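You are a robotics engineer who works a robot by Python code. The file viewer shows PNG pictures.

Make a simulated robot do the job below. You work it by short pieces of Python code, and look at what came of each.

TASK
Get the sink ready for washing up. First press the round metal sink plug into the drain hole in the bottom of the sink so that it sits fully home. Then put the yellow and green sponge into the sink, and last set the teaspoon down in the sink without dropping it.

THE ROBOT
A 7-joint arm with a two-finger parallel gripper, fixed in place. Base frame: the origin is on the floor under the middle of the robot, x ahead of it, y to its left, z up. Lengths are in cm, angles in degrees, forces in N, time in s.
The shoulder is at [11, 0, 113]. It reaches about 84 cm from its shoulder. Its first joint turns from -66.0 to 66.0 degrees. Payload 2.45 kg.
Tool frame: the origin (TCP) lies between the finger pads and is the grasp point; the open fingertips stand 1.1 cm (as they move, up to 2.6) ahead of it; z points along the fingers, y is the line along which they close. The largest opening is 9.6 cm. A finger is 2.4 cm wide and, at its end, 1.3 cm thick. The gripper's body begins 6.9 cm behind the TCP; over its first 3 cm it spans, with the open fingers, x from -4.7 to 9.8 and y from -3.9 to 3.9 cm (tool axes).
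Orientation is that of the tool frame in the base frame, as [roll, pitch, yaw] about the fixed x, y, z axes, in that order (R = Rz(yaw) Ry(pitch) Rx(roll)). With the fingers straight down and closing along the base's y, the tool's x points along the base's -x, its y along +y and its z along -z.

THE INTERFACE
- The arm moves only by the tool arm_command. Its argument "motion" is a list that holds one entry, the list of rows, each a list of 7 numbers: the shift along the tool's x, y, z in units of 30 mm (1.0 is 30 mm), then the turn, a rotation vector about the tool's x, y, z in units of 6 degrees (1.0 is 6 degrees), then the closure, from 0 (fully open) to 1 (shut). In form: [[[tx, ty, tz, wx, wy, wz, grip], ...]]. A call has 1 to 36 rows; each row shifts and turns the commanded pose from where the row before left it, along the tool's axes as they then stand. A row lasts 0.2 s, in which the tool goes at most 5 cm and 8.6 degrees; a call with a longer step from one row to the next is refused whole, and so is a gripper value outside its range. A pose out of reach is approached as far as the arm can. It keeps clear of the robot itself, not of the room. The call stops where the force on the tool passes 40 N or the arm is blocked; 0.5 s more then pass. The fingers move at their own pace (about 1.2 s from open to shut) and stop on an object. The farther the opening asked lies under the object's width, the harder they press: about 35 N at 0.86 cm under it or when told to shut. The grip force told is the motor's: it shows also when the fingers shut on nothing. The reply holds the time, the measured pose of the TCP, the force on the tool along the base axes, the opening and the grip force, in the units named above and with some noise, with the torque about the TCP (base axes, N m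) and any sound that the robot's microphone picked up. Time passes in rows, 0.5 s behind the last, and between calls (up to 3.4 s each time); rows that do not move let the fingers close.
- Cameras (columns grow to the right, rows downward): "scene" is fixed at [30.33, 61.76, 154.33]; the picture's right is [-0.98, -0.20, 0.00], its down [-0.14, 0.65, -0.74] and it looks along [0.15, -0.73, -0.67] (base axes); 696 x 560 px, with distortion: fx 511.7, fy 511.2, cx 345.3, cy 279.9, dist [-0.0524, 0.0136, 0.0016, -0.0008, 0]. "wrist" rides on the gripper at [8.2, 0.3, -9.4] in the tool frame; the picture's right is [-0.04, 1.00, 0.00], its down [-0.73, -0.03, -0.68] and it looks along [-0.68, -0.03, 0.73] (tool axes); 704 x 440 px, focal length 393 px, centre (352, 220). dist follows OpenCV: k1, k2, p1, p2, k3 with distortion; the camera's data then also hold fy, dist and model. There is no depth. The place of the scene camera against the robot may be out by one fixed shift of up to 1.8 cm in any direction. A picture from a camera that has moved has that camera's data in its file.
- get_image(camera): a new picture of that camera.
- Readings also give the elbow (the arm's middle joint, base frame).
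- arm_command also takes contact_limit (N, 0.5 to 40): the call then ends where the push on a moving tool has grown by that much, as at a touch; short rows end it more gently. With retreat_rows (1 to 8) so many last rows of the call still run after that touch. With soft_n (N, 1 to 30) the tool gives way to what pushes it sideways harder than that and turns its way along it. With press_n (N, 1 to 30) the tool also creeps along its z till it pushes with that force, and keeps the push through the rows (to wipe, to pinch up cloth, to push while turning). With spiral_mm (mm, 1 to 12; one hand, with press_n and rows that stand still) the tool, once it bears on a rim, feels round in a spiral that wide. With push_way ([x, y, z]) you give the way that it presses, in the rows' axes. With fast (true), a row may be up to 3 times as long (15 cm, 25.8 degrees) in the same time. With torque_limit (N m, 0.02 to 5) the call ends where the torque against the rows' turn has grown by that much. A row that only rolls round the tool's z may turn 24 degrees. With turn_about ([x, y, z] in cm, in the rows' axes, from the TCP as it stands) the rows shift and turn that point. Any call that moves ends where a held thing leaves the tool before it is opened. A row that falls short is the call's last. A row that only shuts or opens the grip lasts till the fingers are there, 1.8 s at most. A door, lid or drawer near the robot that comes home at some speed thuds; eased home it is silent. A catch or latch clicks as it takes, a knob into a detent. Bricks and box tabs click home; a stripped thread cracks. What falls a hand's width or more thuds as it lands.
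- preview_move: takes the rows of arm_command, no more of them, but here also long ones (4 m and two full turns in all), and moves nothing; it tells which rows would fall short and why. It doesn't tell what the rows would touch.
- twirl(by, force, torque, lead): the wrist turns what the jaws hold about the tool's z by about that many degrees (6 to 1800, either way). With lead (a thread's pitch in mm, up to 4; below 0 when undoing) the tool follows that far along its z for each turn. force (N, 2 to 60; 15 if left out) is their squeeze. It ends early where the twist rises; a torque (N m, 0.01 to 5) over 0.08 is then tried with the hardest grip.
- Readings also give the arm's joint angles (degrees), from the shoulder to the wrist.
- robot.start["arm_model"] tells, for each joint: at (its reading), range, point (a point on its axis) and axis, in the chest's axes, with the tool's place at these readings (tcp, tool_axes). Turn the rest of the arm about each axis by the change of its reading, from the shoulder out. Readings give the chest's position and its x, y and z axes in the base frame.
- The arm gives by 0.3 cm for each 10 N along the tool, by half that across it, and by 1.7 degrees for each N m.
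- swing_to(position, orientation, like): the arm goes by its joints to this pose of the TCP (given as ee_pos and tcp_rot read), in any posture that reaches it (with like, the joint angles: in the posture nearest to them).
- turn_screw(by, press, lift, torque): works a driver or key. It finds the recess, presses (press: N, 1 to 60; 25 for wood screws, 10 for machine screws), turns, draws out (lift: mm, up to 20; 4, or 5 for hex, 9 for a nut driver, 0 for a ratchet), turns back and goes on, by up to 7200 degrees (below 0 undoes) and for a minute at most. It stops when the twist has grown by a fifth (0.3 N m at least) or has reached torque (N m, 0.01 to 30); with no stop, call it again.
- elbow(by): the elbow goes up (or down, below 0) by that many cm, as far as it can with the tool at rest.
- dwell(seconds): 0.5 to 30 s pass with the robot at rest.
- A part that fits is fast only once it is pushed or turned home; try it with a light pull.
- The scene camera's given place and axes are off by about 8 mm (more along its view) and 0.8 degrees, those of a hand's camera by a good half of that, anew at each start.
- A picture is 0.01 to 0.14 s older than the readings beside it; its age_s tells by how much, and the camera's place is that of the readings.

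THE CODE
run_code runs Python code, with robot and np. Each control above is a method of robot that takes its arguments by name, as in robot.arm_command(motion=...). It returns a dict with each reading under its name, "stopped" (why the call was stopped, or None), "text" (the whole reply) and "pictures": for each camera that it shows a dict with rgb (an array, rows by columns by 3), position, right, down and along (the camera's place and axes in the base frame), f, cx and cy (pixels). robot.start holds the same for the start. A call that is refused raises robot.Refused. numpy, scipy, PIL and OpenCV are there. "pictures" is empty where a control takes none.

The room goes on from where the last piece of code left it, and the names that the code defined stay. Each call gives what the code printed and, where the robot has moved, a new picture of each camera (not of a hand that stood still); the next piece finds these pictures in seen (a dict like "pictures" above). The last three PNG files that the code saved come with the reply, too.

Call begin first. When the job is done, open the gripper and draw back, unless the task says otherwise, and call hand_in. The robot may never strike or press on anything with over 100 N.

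Request:
begin()

```text
The code runs in /workdir/runs/start0.
t: 0.0
ee_pos: [26.93, 23.11, 116.44]
tcp_rot: [-180.0, 0.0, -180.0]
contact_force: [-0.7, -0.5, 0.2]
wrist_torque: [0.0, -0.03, 0.0]
grip_width: 9.6
finger_force: 0.1
joint angles: [-49.4, -6.7, 5.4, 116.1, 0.7, 70.6, 54.5]
elbow: [9.85, -0.48, 145.13]
chest position: [10.96, 0.05, 112.99]
chest axes: [[1.0, 0.0004, 0.0], [-0.0004, 1.0, 0.0], [0.0, 0.0, 1.0]]
at 0 s; pictures: scene, wrist
```

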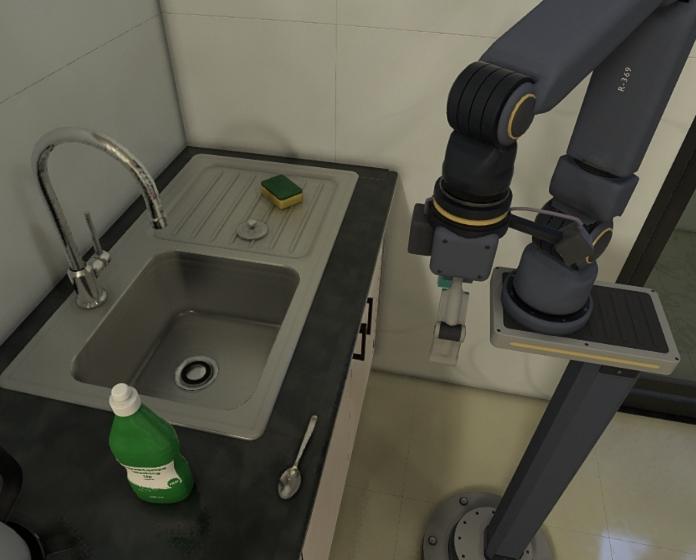

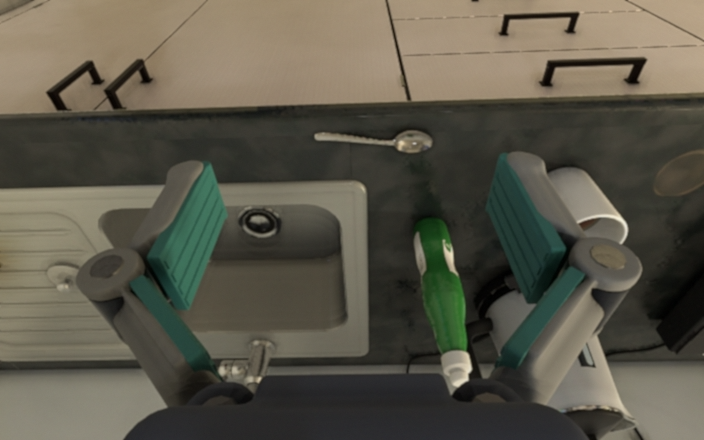

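```python
import numpy as np, cv2
from PIL import Image
print(robot.start.keys())
for k,v in robot.start.items():
    if k!='pictures': print(k, v)
for c,p in robot.start['pictures'].items():
    print(c,{k:(v if k!='rgb' else v.shape) for k,v in p.items()})
s=robot.start['pictures']['scene']['rgb']
Image.fromarray(s[130:480,0:420]).resize((1260,1050),Image.LANCZOS).save('a.png')
Image.fromarray(robot.start['pictures']['wrist']['rgb']).resize((1408,880),Image.LANCZOS).save('b.png')
```

```text
dict_keys(['stopped', 'text', 't', 'ee_pos', 'tcp_rot', 'contact_force', 'wrist_torque', 'grip_width', 'finger_force', 'joint angles', 'elbow', 'chest position', 'chest axes', 'pictures', 'arm_model'])
stopped None
text t: 0.0
ee_pos: [26.93, 23.11, 116.44]
tcp_rot: [-180.0, 0.0, -180.0]
contact_force: [-0.7, -0.5, 0.2]
wrist_torque: [0.0, -0.03, 0.0]
grip_width: 9.6
finger_force: 0.1
joint angles: [-49.4, -6.7, 5.4, 116.1, 0.7, 70.6, 54.5]
elbow: [9.85, -0.48, 145.13]
chest position: [10.96, 0.05, 112.99]
chest axes: [[1.0, 0.0004, 0.0], [-0.0004, 1.0, 0.0], [0.0, 0.0, 1.0]]
t 0.0
ee_pos [26.93, 23.11, 116.44]
tcp_rot [-180.0, 0.0, -180.0]
contact_force [-0.7, -0.5, 0.2]
wrist_torque [0.0, -0.03, 0.0]
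grip_width 9.6
finger_force 0.1
joint angles [-49.4, -6.7, 5.4, 116.1, 0.7, 70.6, 54.5]
elbow [9.85, -0.48, 145.13]
chest position [10.96, 0.05, 112.99]
chest axes [[1.0, 0.0004, 0.0], [-0.0004, 1.0, 0.0], [0.0, 0.0, 1.0]]
arm_model {'at': [-49.37, -6.72, 5.4, 116.1, 0.67, 70.59, 54.48], 'range': [[-64.0, 64.0], [-84.0, 118.0], [-147.0, 147.0], [2.0, 147.0], [-164.0, 164.0], [-115.0, 115.0], [-172.0, 172.0]], 'point': [[0.0, 0.0, -11.6], [0.0, 0.0, 0.0], [-0.74, -0.86, 9.61], [-0.87, -0.61, 32.34], [4.86, 7.48, 31.8], [15.94, 23.02, 25.07], [15.94, 23.02, 18.57]], 'axis': [[0.0, 0.0, -1.0], [-0.7589, 0.6512, 0.0], [-0.0762, -0.0888, 0.9931], [-0.8164, 0.5774, -0.011], [0.5476, 0.7679, -0.3324], [-0.8142, 0.5806, 0.0], [0.0, 0.0, -1.0]], 'slides': [False, False, False, False, False, False, False], 'tcp': [15.94, 23.02, 3.41], 'tool_axes': [[-1.0, -0.0004, 0.0], [-0.0004, 1.0, 0.0], [0.0, 0.0, -1.0]]}
scene {'position': array([ 30.33,  61.76, 154.33]), 'right': array([-0.9788, -0.2048,  0.    ]), 'down': array([-0.1366,  0.6529, -0.745 ]), 'along': array([ 0.1526, -0.7292, -0.6671]), 'f': 511.7, 'cx': 345.3, 'cy': 279.9, 'fy': 511.2, 'dist': array([-0.0524,  0.0136,  0.0016, -0.0008,  0.    ]), 'model': 'radial', 'age_s': 0.026, 'rgb': (560, 696, 3)}
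wrist {'position': array([ 18.66,  23.33, 125.94]), 'right': array([ 3.950e-02,  9.992e-01, -2.000e-04]), 'down': array([ 0.7336, -0.0289,  0.6788]), 'along': array([ 0.6783, -0.0269, -0.7343]), 'f': 392.6, 'cx': 352.0, 'cy': 220.0, 'age_s': 0.031, 'rgb': (440, 704, 3)}
at 0 s; pictures: a.png, b.png
```

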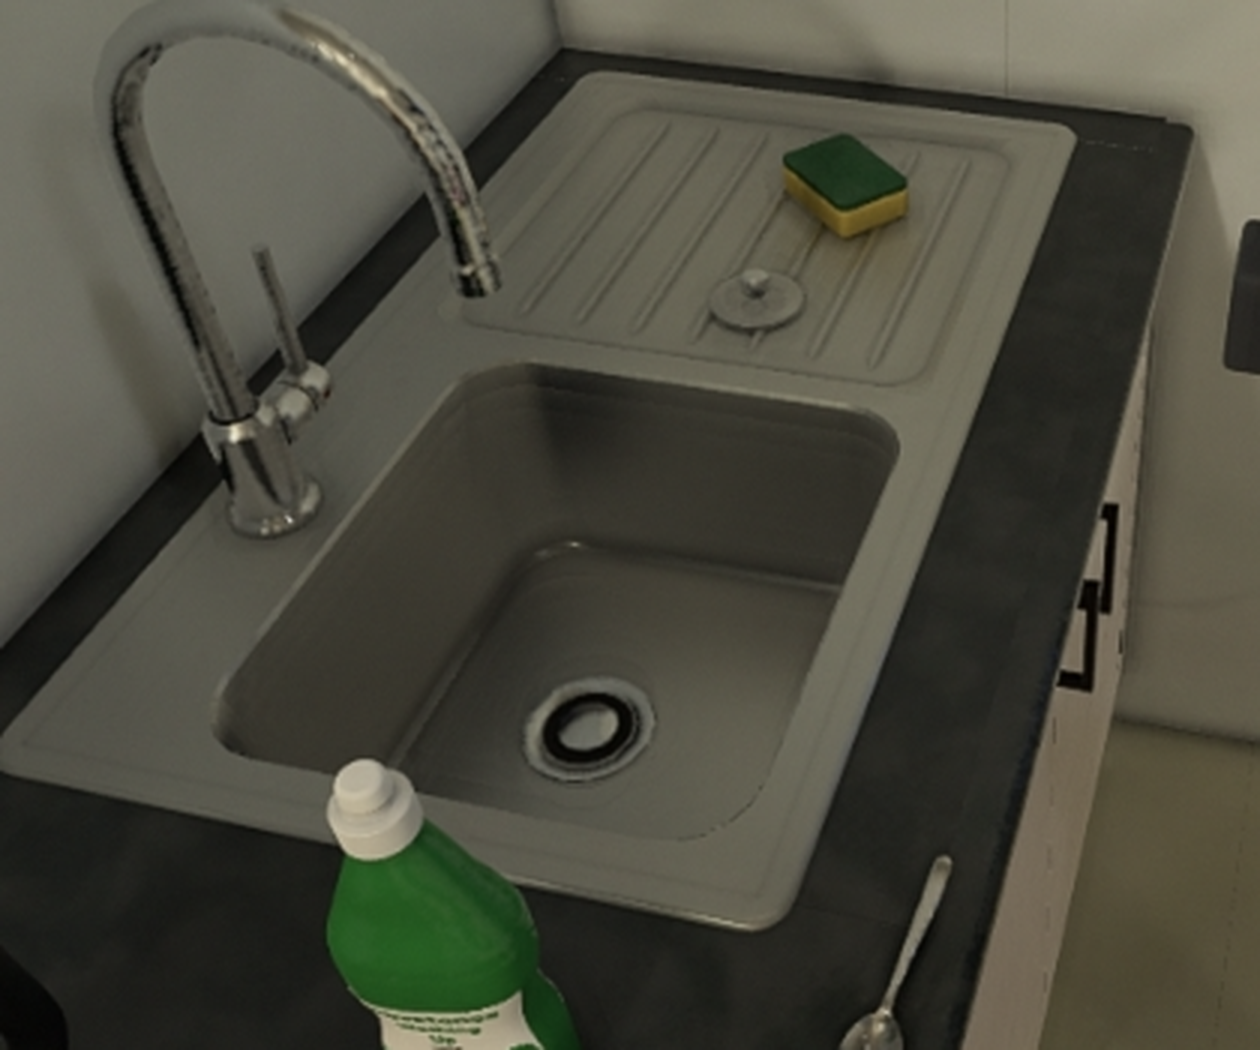

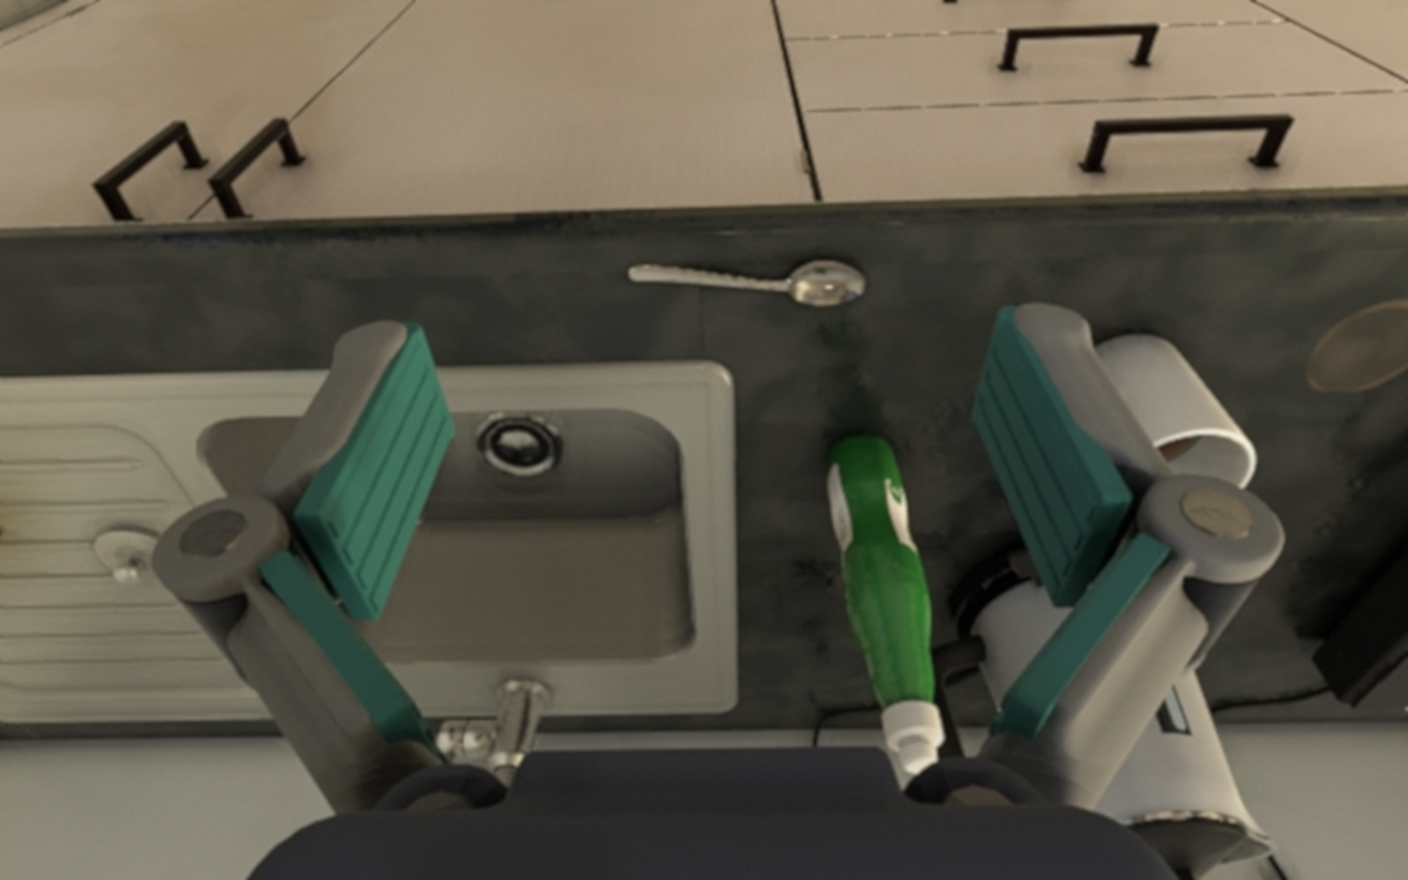

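```python
from scipy.spatial.transform import Rotation as Rot
np.set_printoptions(precision=2,suppress=True)
def ray(p,uv):
    u,v=uv
    if 'dist' in p and p.get('dist') is not None:
        K=np.array([[p['f'],0,p['cx']],[0,p.get('fy',p['f']),p['cy']],[0,0,1]])
        x,y=cv2.undistortPoints(np.array([[[u,v]]],float),K,np.array(p['dist'],float))[0,0]
    else:
        x=(u-p['cx'])/p['f'];y=(v-p['cy'])/p['f']
    d=np.array(p['along'])+x*np.array(p['right'])+y*np.array(p['down'])
    return np.array(p['position'],float),d/np.linalg.norm(d)
def tri(*obs):
    A=np.zeros((3,3));b=np.zeros(3);rs=[]
    for p,uv in obs:
        o,d=ray(p,uv);M=np.eye(3)-np.outer(d,d);A+=M;b+=M@o;rs.append((o,M))
    X=np.linalg.solve(A,b)
    return X,np.array([np.linalg.norm(M@(X-o)) for o,M in rs])
def onz(p,uv,z):
    o,d=ray(p,uv);return o+d*(z-o[2])/d[2]
def proj(p,X):
    X=np.array(X,float)-p['position']
    c=np.array([X@p['right'],X@p['down'],X@p['along']])
    if 'dist' in p:
        K=np.array([[p['f'],0,p['cx']],[0,p.get('fy',p['f']),p['cy']],[0,0,1]])
        return cv2.projectPoints(c[None],np.zeros(3),np.zeros(3),K,np.array(p['dist'],float))[0][0,0]
    return np.array([p['cx']+p['f']*c[0]/c[2],p['cy']+p['f']*c[1]/c[2]])
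S0=robot.start['pictures']['scene'];W0=robot.start['pictures']['wrist']
for n,a,b in [('knob',(252,222),(63,287)),('drain',(196.5,373),(260,222)),('sp_end',(314.5,416),(315,136.5)),('sp_tip',(283,499),(432,142)),('cap',(121,387),(459,380)),('tapbase',(92,298),(261,346)),('rimcorner',(259,437),(363,185))]:
    print(n,*tri((S0,a),(W0,b)))
```

```text
knob [ 71.92 -29.76  83.95] [0.62 0.62]
drain [76.21  0.72 64.19] [0.65 0.65]
sp_end [44.41 17.45 83.03] [0.44 0.44]
sp_tip [45.19 31.98 83.94] [0.4 0.4]
cap [ 62.24  33.21 106.28] [0.61 0.61]
tapbase [95.64  0.19 82.6 ] [0.68 0.68]
rimcorner [51.74 23.29 83.69] [0.42 0.42]
at 0 s; pictures: none, as the robot has not moved
```

```python
last=dict(robot.start)
grip=0.0
def Rm(rpy): return Rot.from_euler('xyz',rpy,degrees=True).as_matrix()
def rpy(R): return Rot.from_matrix(R).as_euler('xyz',degrees=True)
def cur(): return np.array(last['ee_pos'],float),Rm(last['tcp_rot'])
R0=Rm([180,0,180])
def ori(tilt=0,az=0,roll=0):
    # tool leaning: fingers point away (toward azimuth az) by tilt from straight down; roll about tool z
    return Rot.from_euler('z',az,degrees=True).as_matrix()@Rot.from_euler('y',-tilt,degrees=True).as_matrix()@R0@Rot.from_euler('z',roll,degrees=True).as_matrix()
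def rows_to(p,R,g,step=2.0,rstep=5.0,start=None):
    p0,Ra=start if start is not None else cur()
    p=np.array(p,float)
    rv=Rot.from_matrix(Ra.T@R).as_rotvec()
    n=int(max(1,np.ceil(np.linalg.norm(p-p0)/step),np.ceil(np.degrees(np.linalg.norm(rv))/rstep)))
    rows=[];Rk=Ra
    for i in range(n):
        d=Rk.T@((p-p0)/n)
        rows.append([*(d/3.0),*(np.degrees(rv/n)/6.0),g])
        Rk=Rk@Rot.from_rotvec(rv/n).as_matrix()
    return [[float(x) for x in r] for r in rows]
def show(r):
    print('t',r['t'],'pos',r['ee_pos'],'rot',r['tcp_rot'],'F',r['contact_force'],'T',r['wrist_torque'],'w',r['grip_width'],'ff',r['finger_force'],'stopped',r['stopped'])
    print('   q',r['joint angles'],'elbow',r['elbow'])
    for l in r['text'].split('\n'):
        if not l.split(':')[0] in ('t','ee_pos','tcp_rot','contact_force','wrist_torque','grip_width','finger_force','joint angles','elbow','chest position','chest axes'): print('   >',l)
def cmd(rows,quiet=False,**kw):
    global last
    r=robot.arm_command(motion=[rows],**kw);last=r
    if not quiet: show(r)
    return r
def go(p,R=None,g=None,step=2.0,rstep=5.0,quiet=False,**kw):
    global grip
    if g is not None: grip=g
    if R is None: R=cur()[1]
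    rows=rows_to(p,R,grip,step,rstep)
    while rows:
        r=cmd(rows[:36],quiet=quiet,**kw);rows=rows[36:]
        if r['stopped']: break
    return r
def prev(p,R):
    r=robot.preview_move(motion=[rows_to(p,R,grip,4,8)]);print(r['text'])
def snap(c): return robot.get_image(camera=c)['pictures'][c]
def crop(p,box,name,k=3):
    x0,y0,x1,y1=box
    Image.fromarray(p['rgb'][y0:y1,x0:x1]).resize(((x1-x0)*k,(y1-y0)*k),Image.BICUBIC).save(name)
print(ori(30))
prev([48,2,112],ori(0))
go([48,2,112],ori(0),step=3)
```

```text
[[-0.87  0.    0.5 ]
 [ 0.    1.    0.  ]
 [-0.5   0.   -0.87]]
every row is in reach
t 2.7 pos [48.12, 1.75, 112.03] rot [179.9, -0.3, -179.9] F [0.6, 0.3, -0.4] T [-0.02, -0.02, -0.02] w 9.6 ff 0.0 stopped None
   q [-21.2, 12.2, -21.4, 104.1, 5.0, 64.7, -2.0] elbow [20.21, 2.12, 144.21]
   > joints allow a turn about the tool's z of: [230.0, -170.0]
at 3 s; pictures: scene, wrist
```

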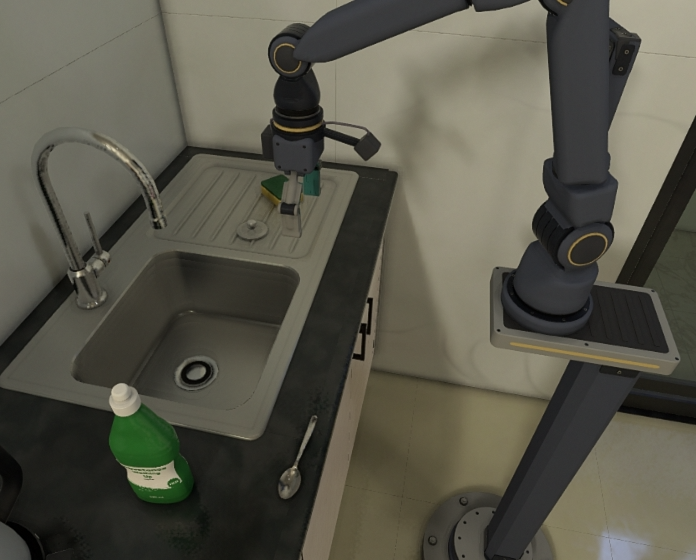

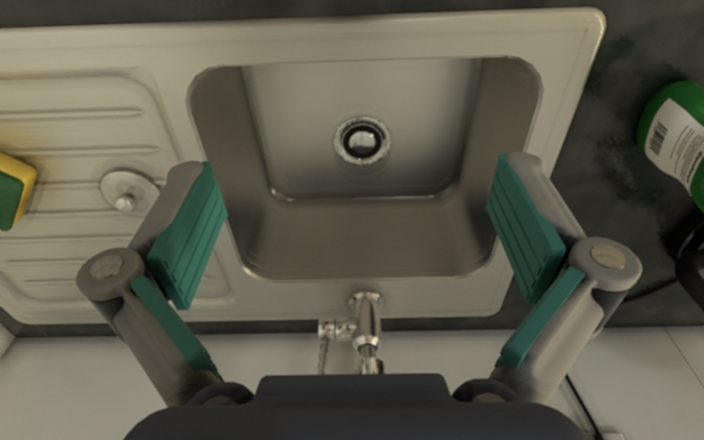

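```python
W1=seen['wrist'];S1=seen['scene']
crop(W1,(312,100,412,180),'a.png',10)
crop(W1,(80,150,180,230),'b.png',10)
go([52,-22,106],ori(0),step=3)
```

```text
t 5.0 pos [51.9, -21.93, 106.05] rot [179.8, 0.2, -179.9] F [-0.1, 0.9, 0.4] T [0.03, 0.03, -0.01] w 9.6 ff 0.0 stopped None
   q [10.1, 32.9, -26.4, 87.6, 15.8, 63.1, -40.1] elbow [30.27, -4.38, 138.84]
   > joints allow a turn about the tool's z of: [240.0, -170.0]
at 5 s; pictures: scene, wrist, a.png, b.png
```

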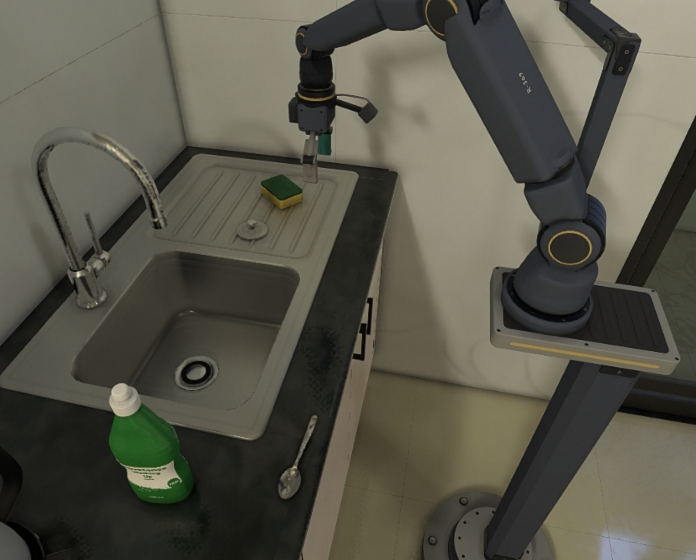

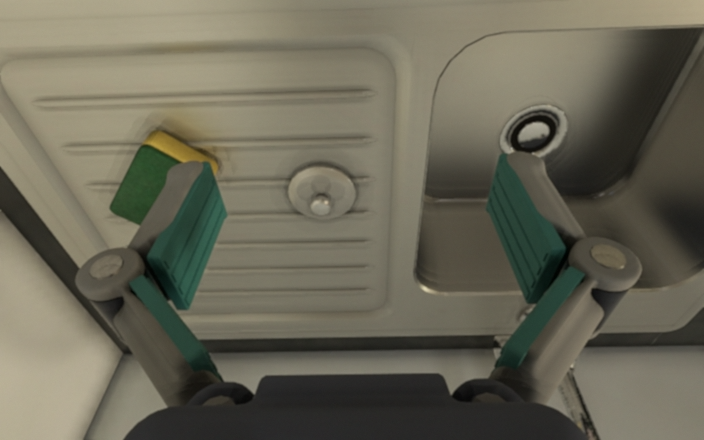

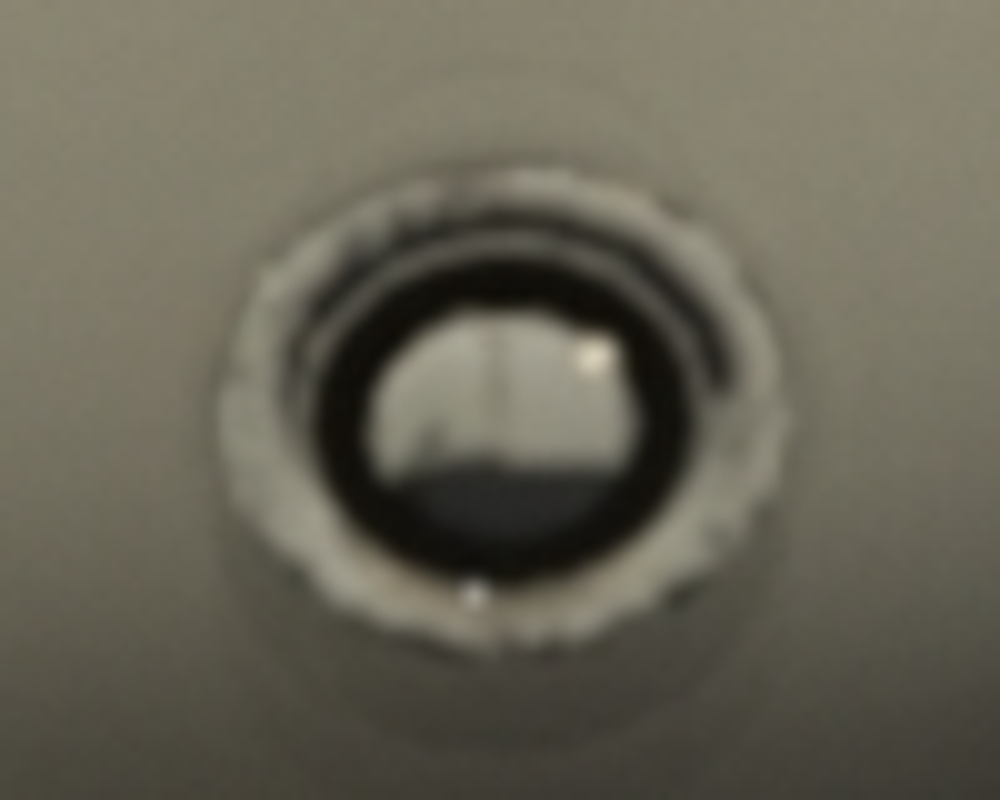

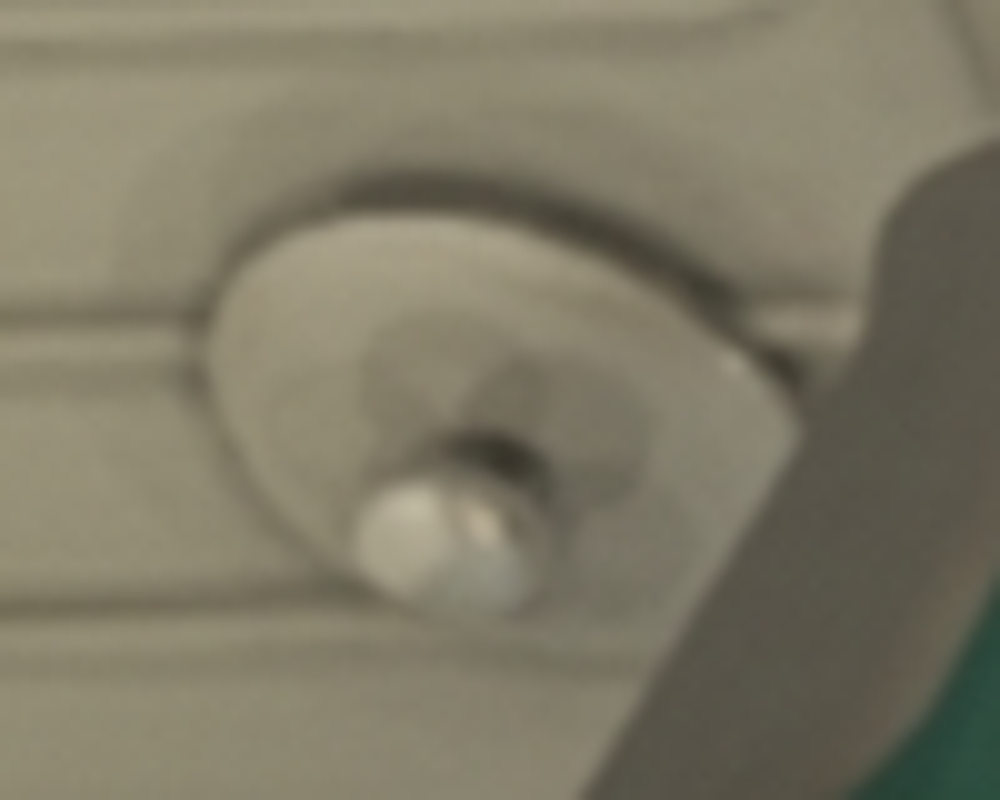

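```python
W2=seen['wrist']
crop(W2,(272,150,372,230),'a.png',10)
crop(W2,(484,90,584,170),'b.png',10)
crop(S0,(222,205,282,250),'c.png',16)
print('knob',*tri((W1,(124.5,204)),(W2,(320.5,206))))
print('knob',*tri((W1,(124.5,204)),(W2,(320.5,206)),(W0,(63,287))))
print('drain',*tri((W1,(362,140.5)),(W2,(533.5,131))))
print('drain',*tri((W1,(362,140.5)),(W2,(533.5,131)),(W0,(260,222))))
print('drain',*tri((W1,(362,140.5)),(W2,(533.5,131)),(S0,(196.5,373))))
```

```text
knob [ 68.5  -25.54  86.57] [0.12 0.12]
knob [ 68.36 -25.58  86.55] [0.08 0.24 0.27]
drain [72.6   2.43 67.45] [0.03 0.03]
drain [72.59  2.42 67.42] [0.01 0.05 0.05]
drain [73.62  2.56 67.14] [0.75 0.71 1.42]
at 5 s; pictures: a.png, b.png, c.png
```

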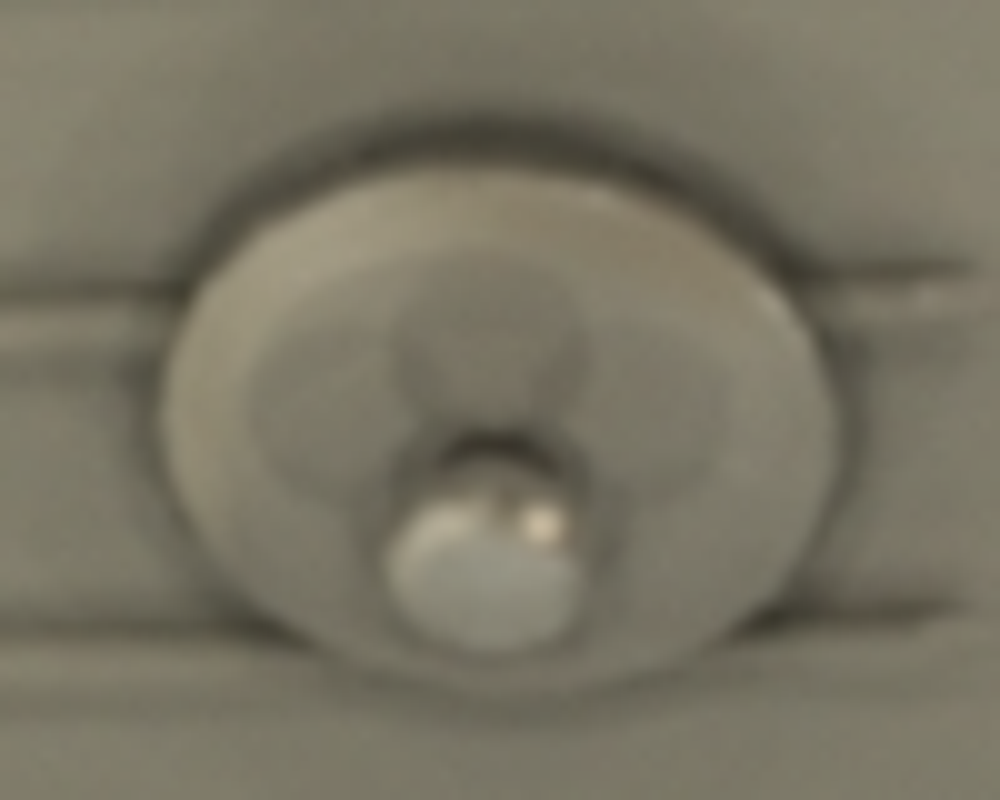

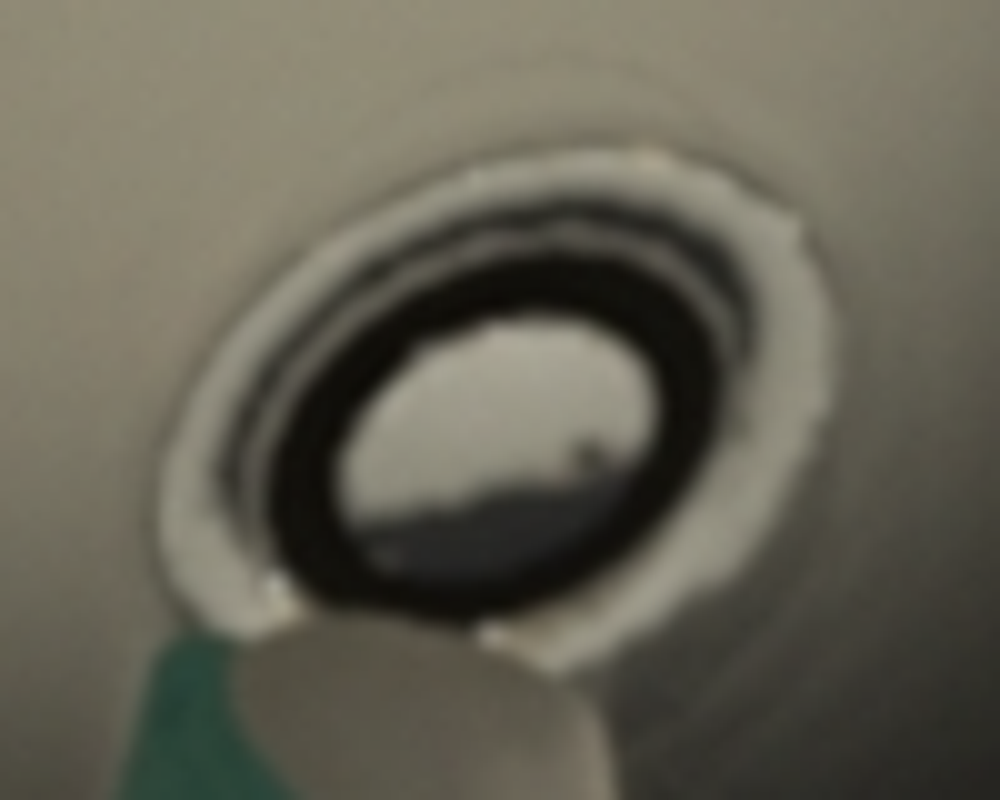

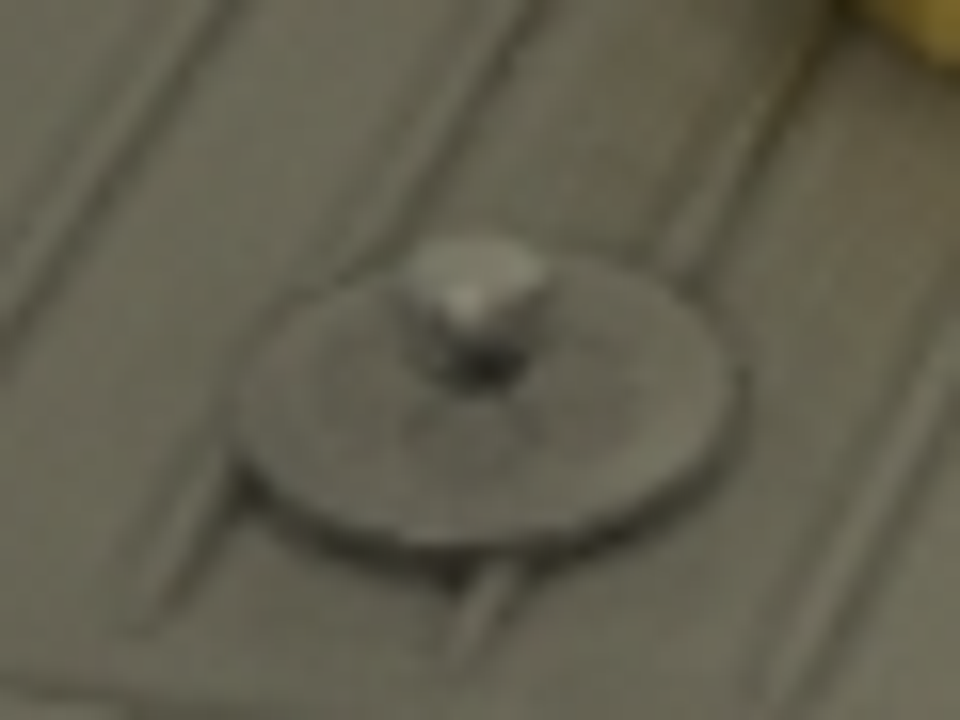

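```python
for n,a in [('spout tip',(159,228)),('arc top',(72,128)),('arc mid',(135,165)),('base',(92,298)),('drain',(196.5,373))]:
    o,d=ray(S0,a); print(n,o+d*(2.4-o[1])/d[1])
print('scene proj drain',proj(S0,[72.6,2.4,67.4]),'knob',proj(S0,[68.4,-25.6,86.5]))
for n,a in [('rim front L',(240,66)),('rim front R',(490,57)),('rim back',(360,278)),('left',(188,100)),('right',(542,90)),('outer front',(360,17)),('tap',(366,303))]:
    print(n,onz(W1,a,84.0))
for n,a in [('floor back',(360,197)),('floor L',(255,120)),('floor R',(472,120))]:
    print(n,onz(W1,a,67.5))
print('tapbase',*tri((W1,(366,303)),(W0,(262,347))))
print('corner',*tri((W1,(601,12)),(W0,(363,185))))
Image.fromarray(W1['rgb']).resize((1408,880),Image.LANCZOS).save('a.png')
Image.fromarray(W2['rgb']).resize((1408,880),Image.LANCZOS).save('b.png')
crop(S1,(240,10,420,250),'c.png',4)
```

```text
spout tip [ 73.58   2.4  105.7 ]
arc top [ 83.17   2.4  122.24]
arc mid [ 74.53   2.4  117.08]
base [93.04  2.4  86.13]
drain [74.97  2.4  67.63]
scene proj drain [207.1  375.57] knob [259.09 227.9 ]
rim front L [53.96 -9.11 84.  ]
rim front R [54.06 14.52 84.  ]
rim back [86.16  1.49 84.  ]
left [ 57.16 -15.15  84.  ]
right [57.52 20.33 84.  ]
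outer front [50.12  2.42 84.  ]
tap [92.52  2.3  84.  ]
floor back [83.99  1.82 67.5 ]
floor L [ 68.34 -13.66  67.5 ]
floor R [69.66 19.14 67.5 ]
tapbase [90.88  2.25 85.05] [0.1 0.1]
corner [50.62 23.42 84.31] [0.19 0.19]
at 5 s; pictures: a.png, b.png, c.png
```

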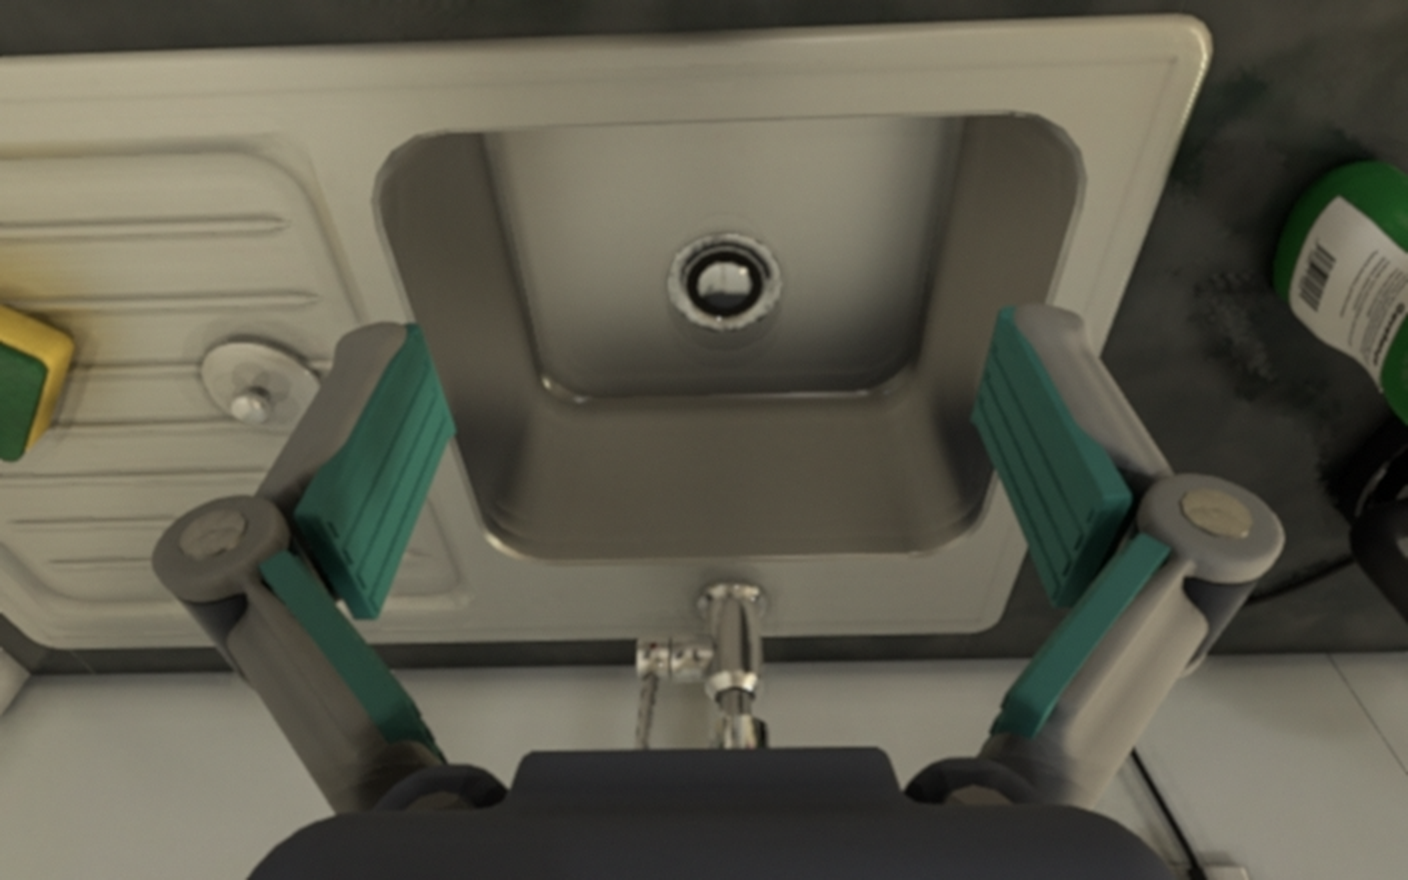

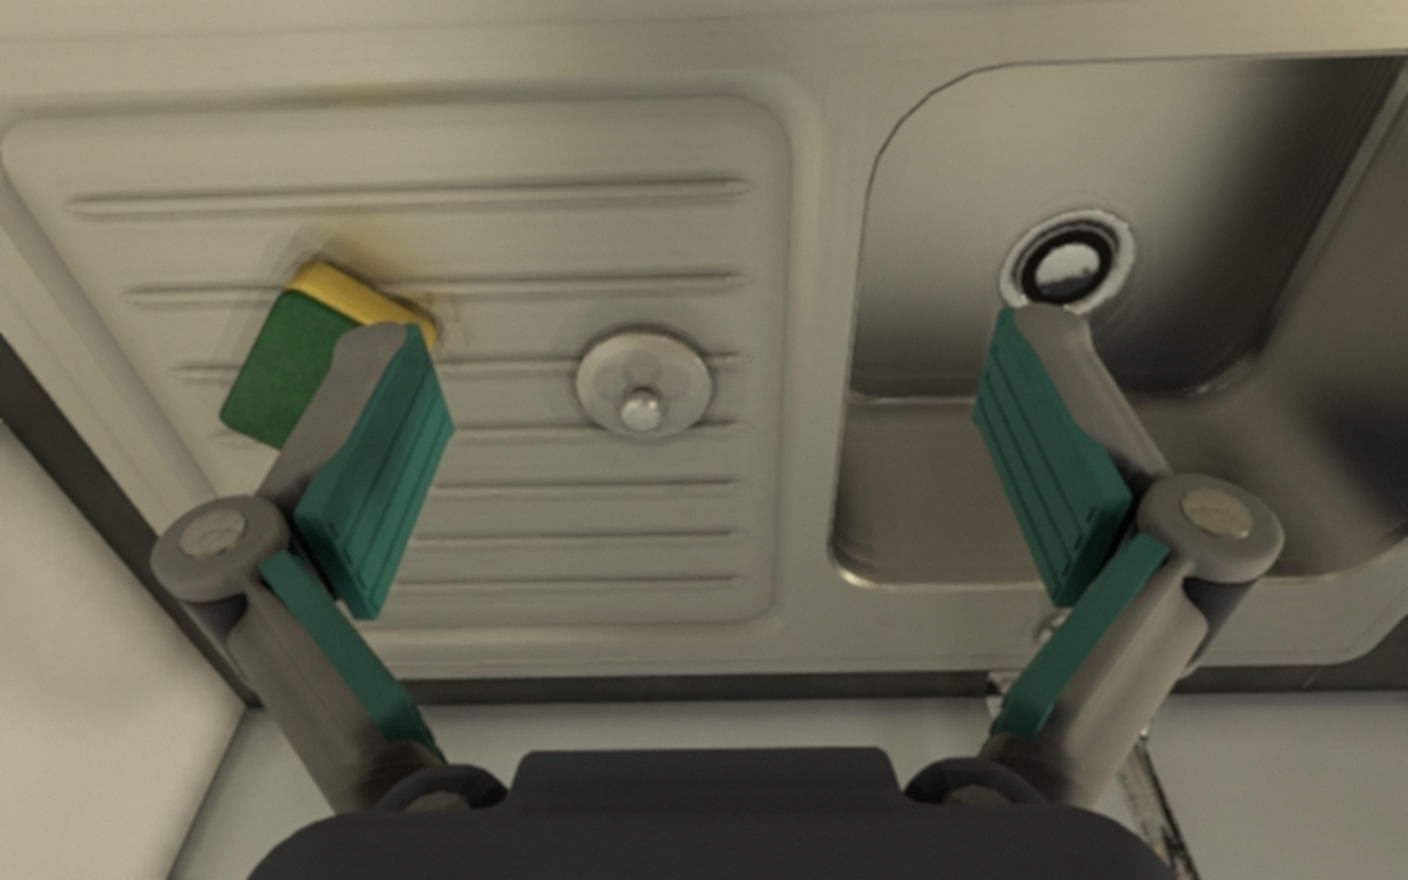

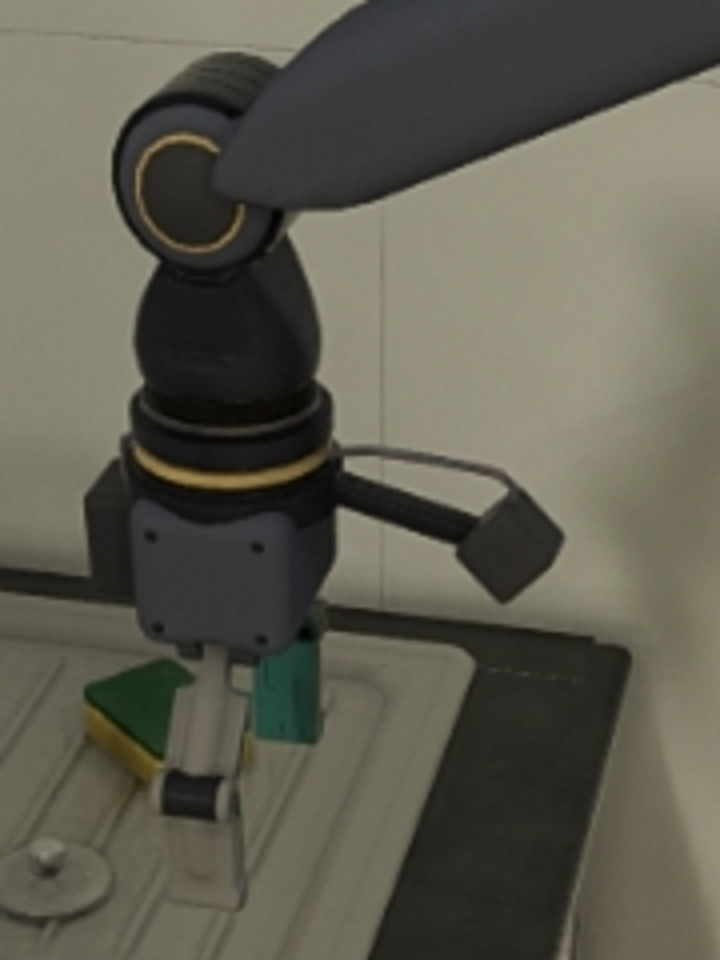

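```python
RT=ori(20)
knob=np.array([68.4,-25.6,86.5])
prev(knob-12*RT[:,2],RT)
go(knob-12*RT[:,2],RT,step=2.5,g=0.0)
W3=snap('wrist')
print(proj(W3,knob))
u,v=proj(W3,knob).astype(int)
crop(W3,(u-80,v-70,u+80,v+50),'a.png',7)
```

```text
every row is in reach
t 6.9 pos [64.35, -25.68, 97.76] rot [-179.5, 19.9, 179.8] F [0.8, 0.5, 0.1] T [-0.01, -0.02, 0.0] w 9.6 ff 0.0 stopped None
   q [20.3, 49.7, -15.0, 74.3, 30.7, 42.6, -48.3] elbow [35.83, -9.75, 131.79]
   > joints allow a turn about the tool's z of: [240.0, -170.0]
[353.86  61.92]
at 7 s; pictures: scene, wrist, a.png
```

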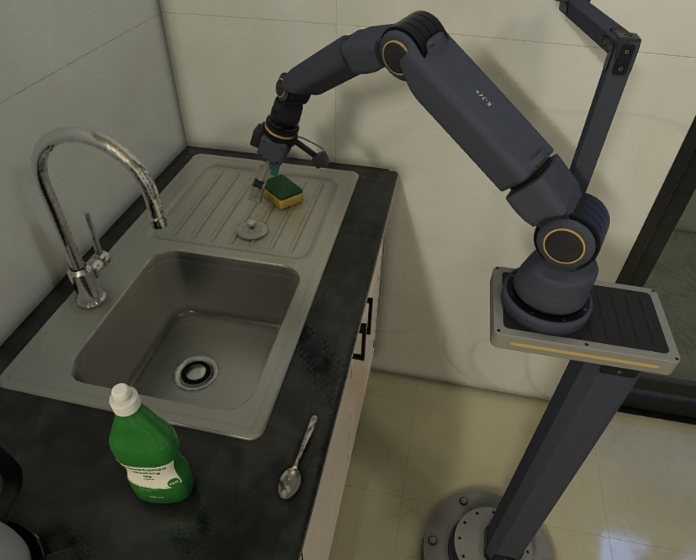

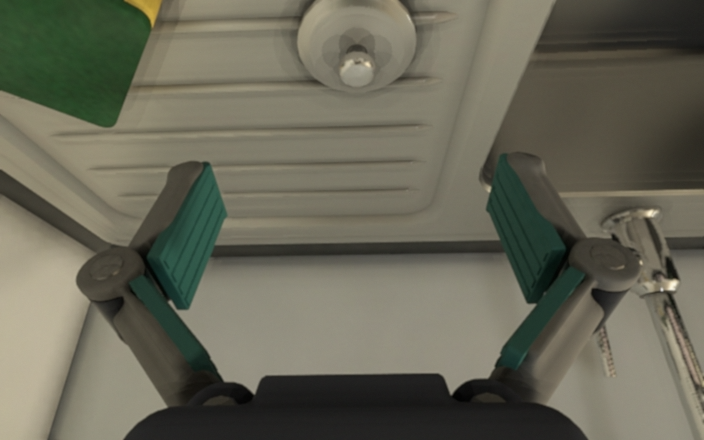

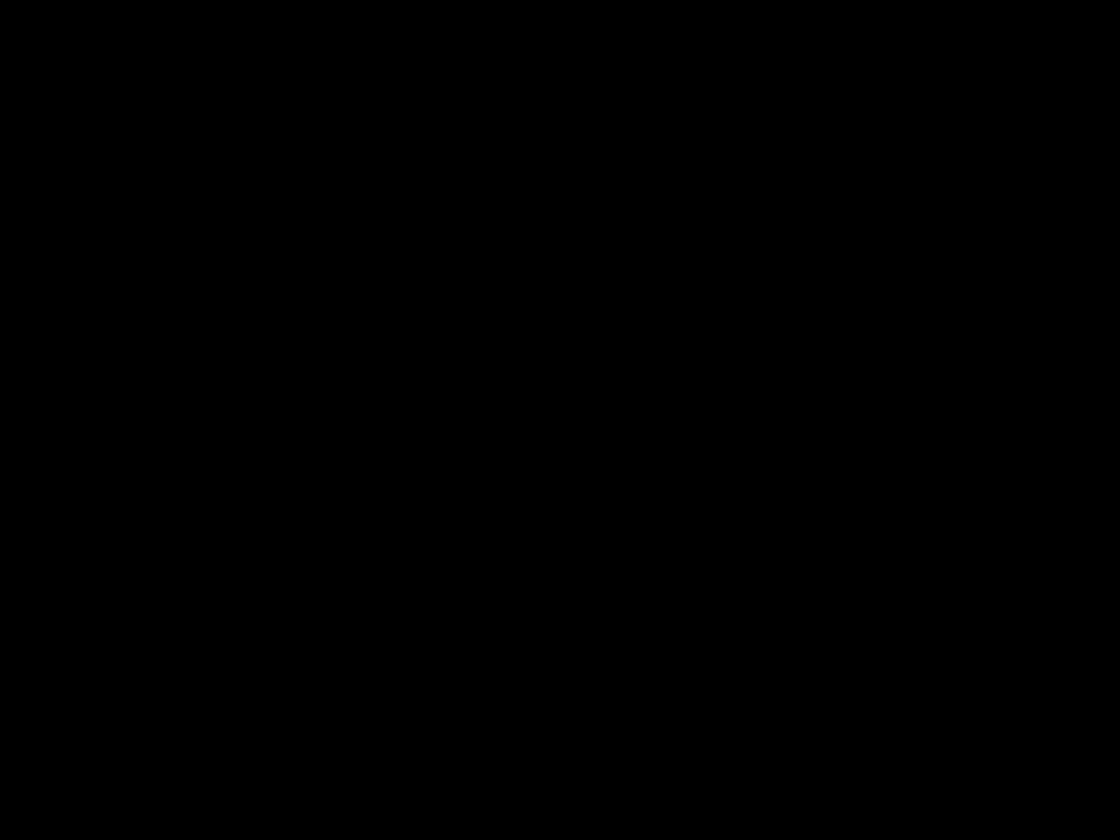

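```python
def crop(p,box,name,k=3):
    x0,y0,x1,y1=[int(b) for b in box]
    Image.fromarray(p['rgb']).crop((x0,y0,x1,y1)).resize(((x1-x0)*k,(y1-y0)*k),Image.BICUBIC).save(name)
crop(W3,(284,0,434,100),'a.png',8)
go([58,-25.6,91],RT,step=2.0)
W4=snap('wrist')
u,v=proj(W4,knob).astype(int);print(u,v)
crop(W4,(u-75,v-70,u+75,v+30),'b.png',8)
grip=0.8
cmd([[0,0,0,0,0,0,grip]]*3)
```

```text
t 8.4 pos [58.05, -25.47, 91.12] rot [179.8, 20.0, -179.9] F [0.2, 0.8, -0.7] T [-0.01, 0.0, 0.0] w 9.6 ff 0.0 stopped None
   q [27.7, 48.5, -7.6, 91.6, 37.1, 27.8, -63.3] elbow [33.65, -12.13, 132.25]
   > joints allow a turn about the tool's z of: [250.0, -170.0]
355 225
t 10.3 pos [58.05, -25.46, 91.11] rot [179.8, 20.0, -179.9] F [-0.1, -0.5, -0.3] T [0.01, 0.02, 0.01] w 1.92 ff 0.0 stopped None
   q [27.7, 48.5, -7.6, 91.6, 37.0, 27.8, -63.3] elbow [33.65, -12.13, 132.25]
   > mean force: [-0.03, 0.0, 0.12]
   > joints allow a turn about the tool's z of: [250.0, -170.0]
at 10 s; pictures: scene, wrist, a.png, b.png
```

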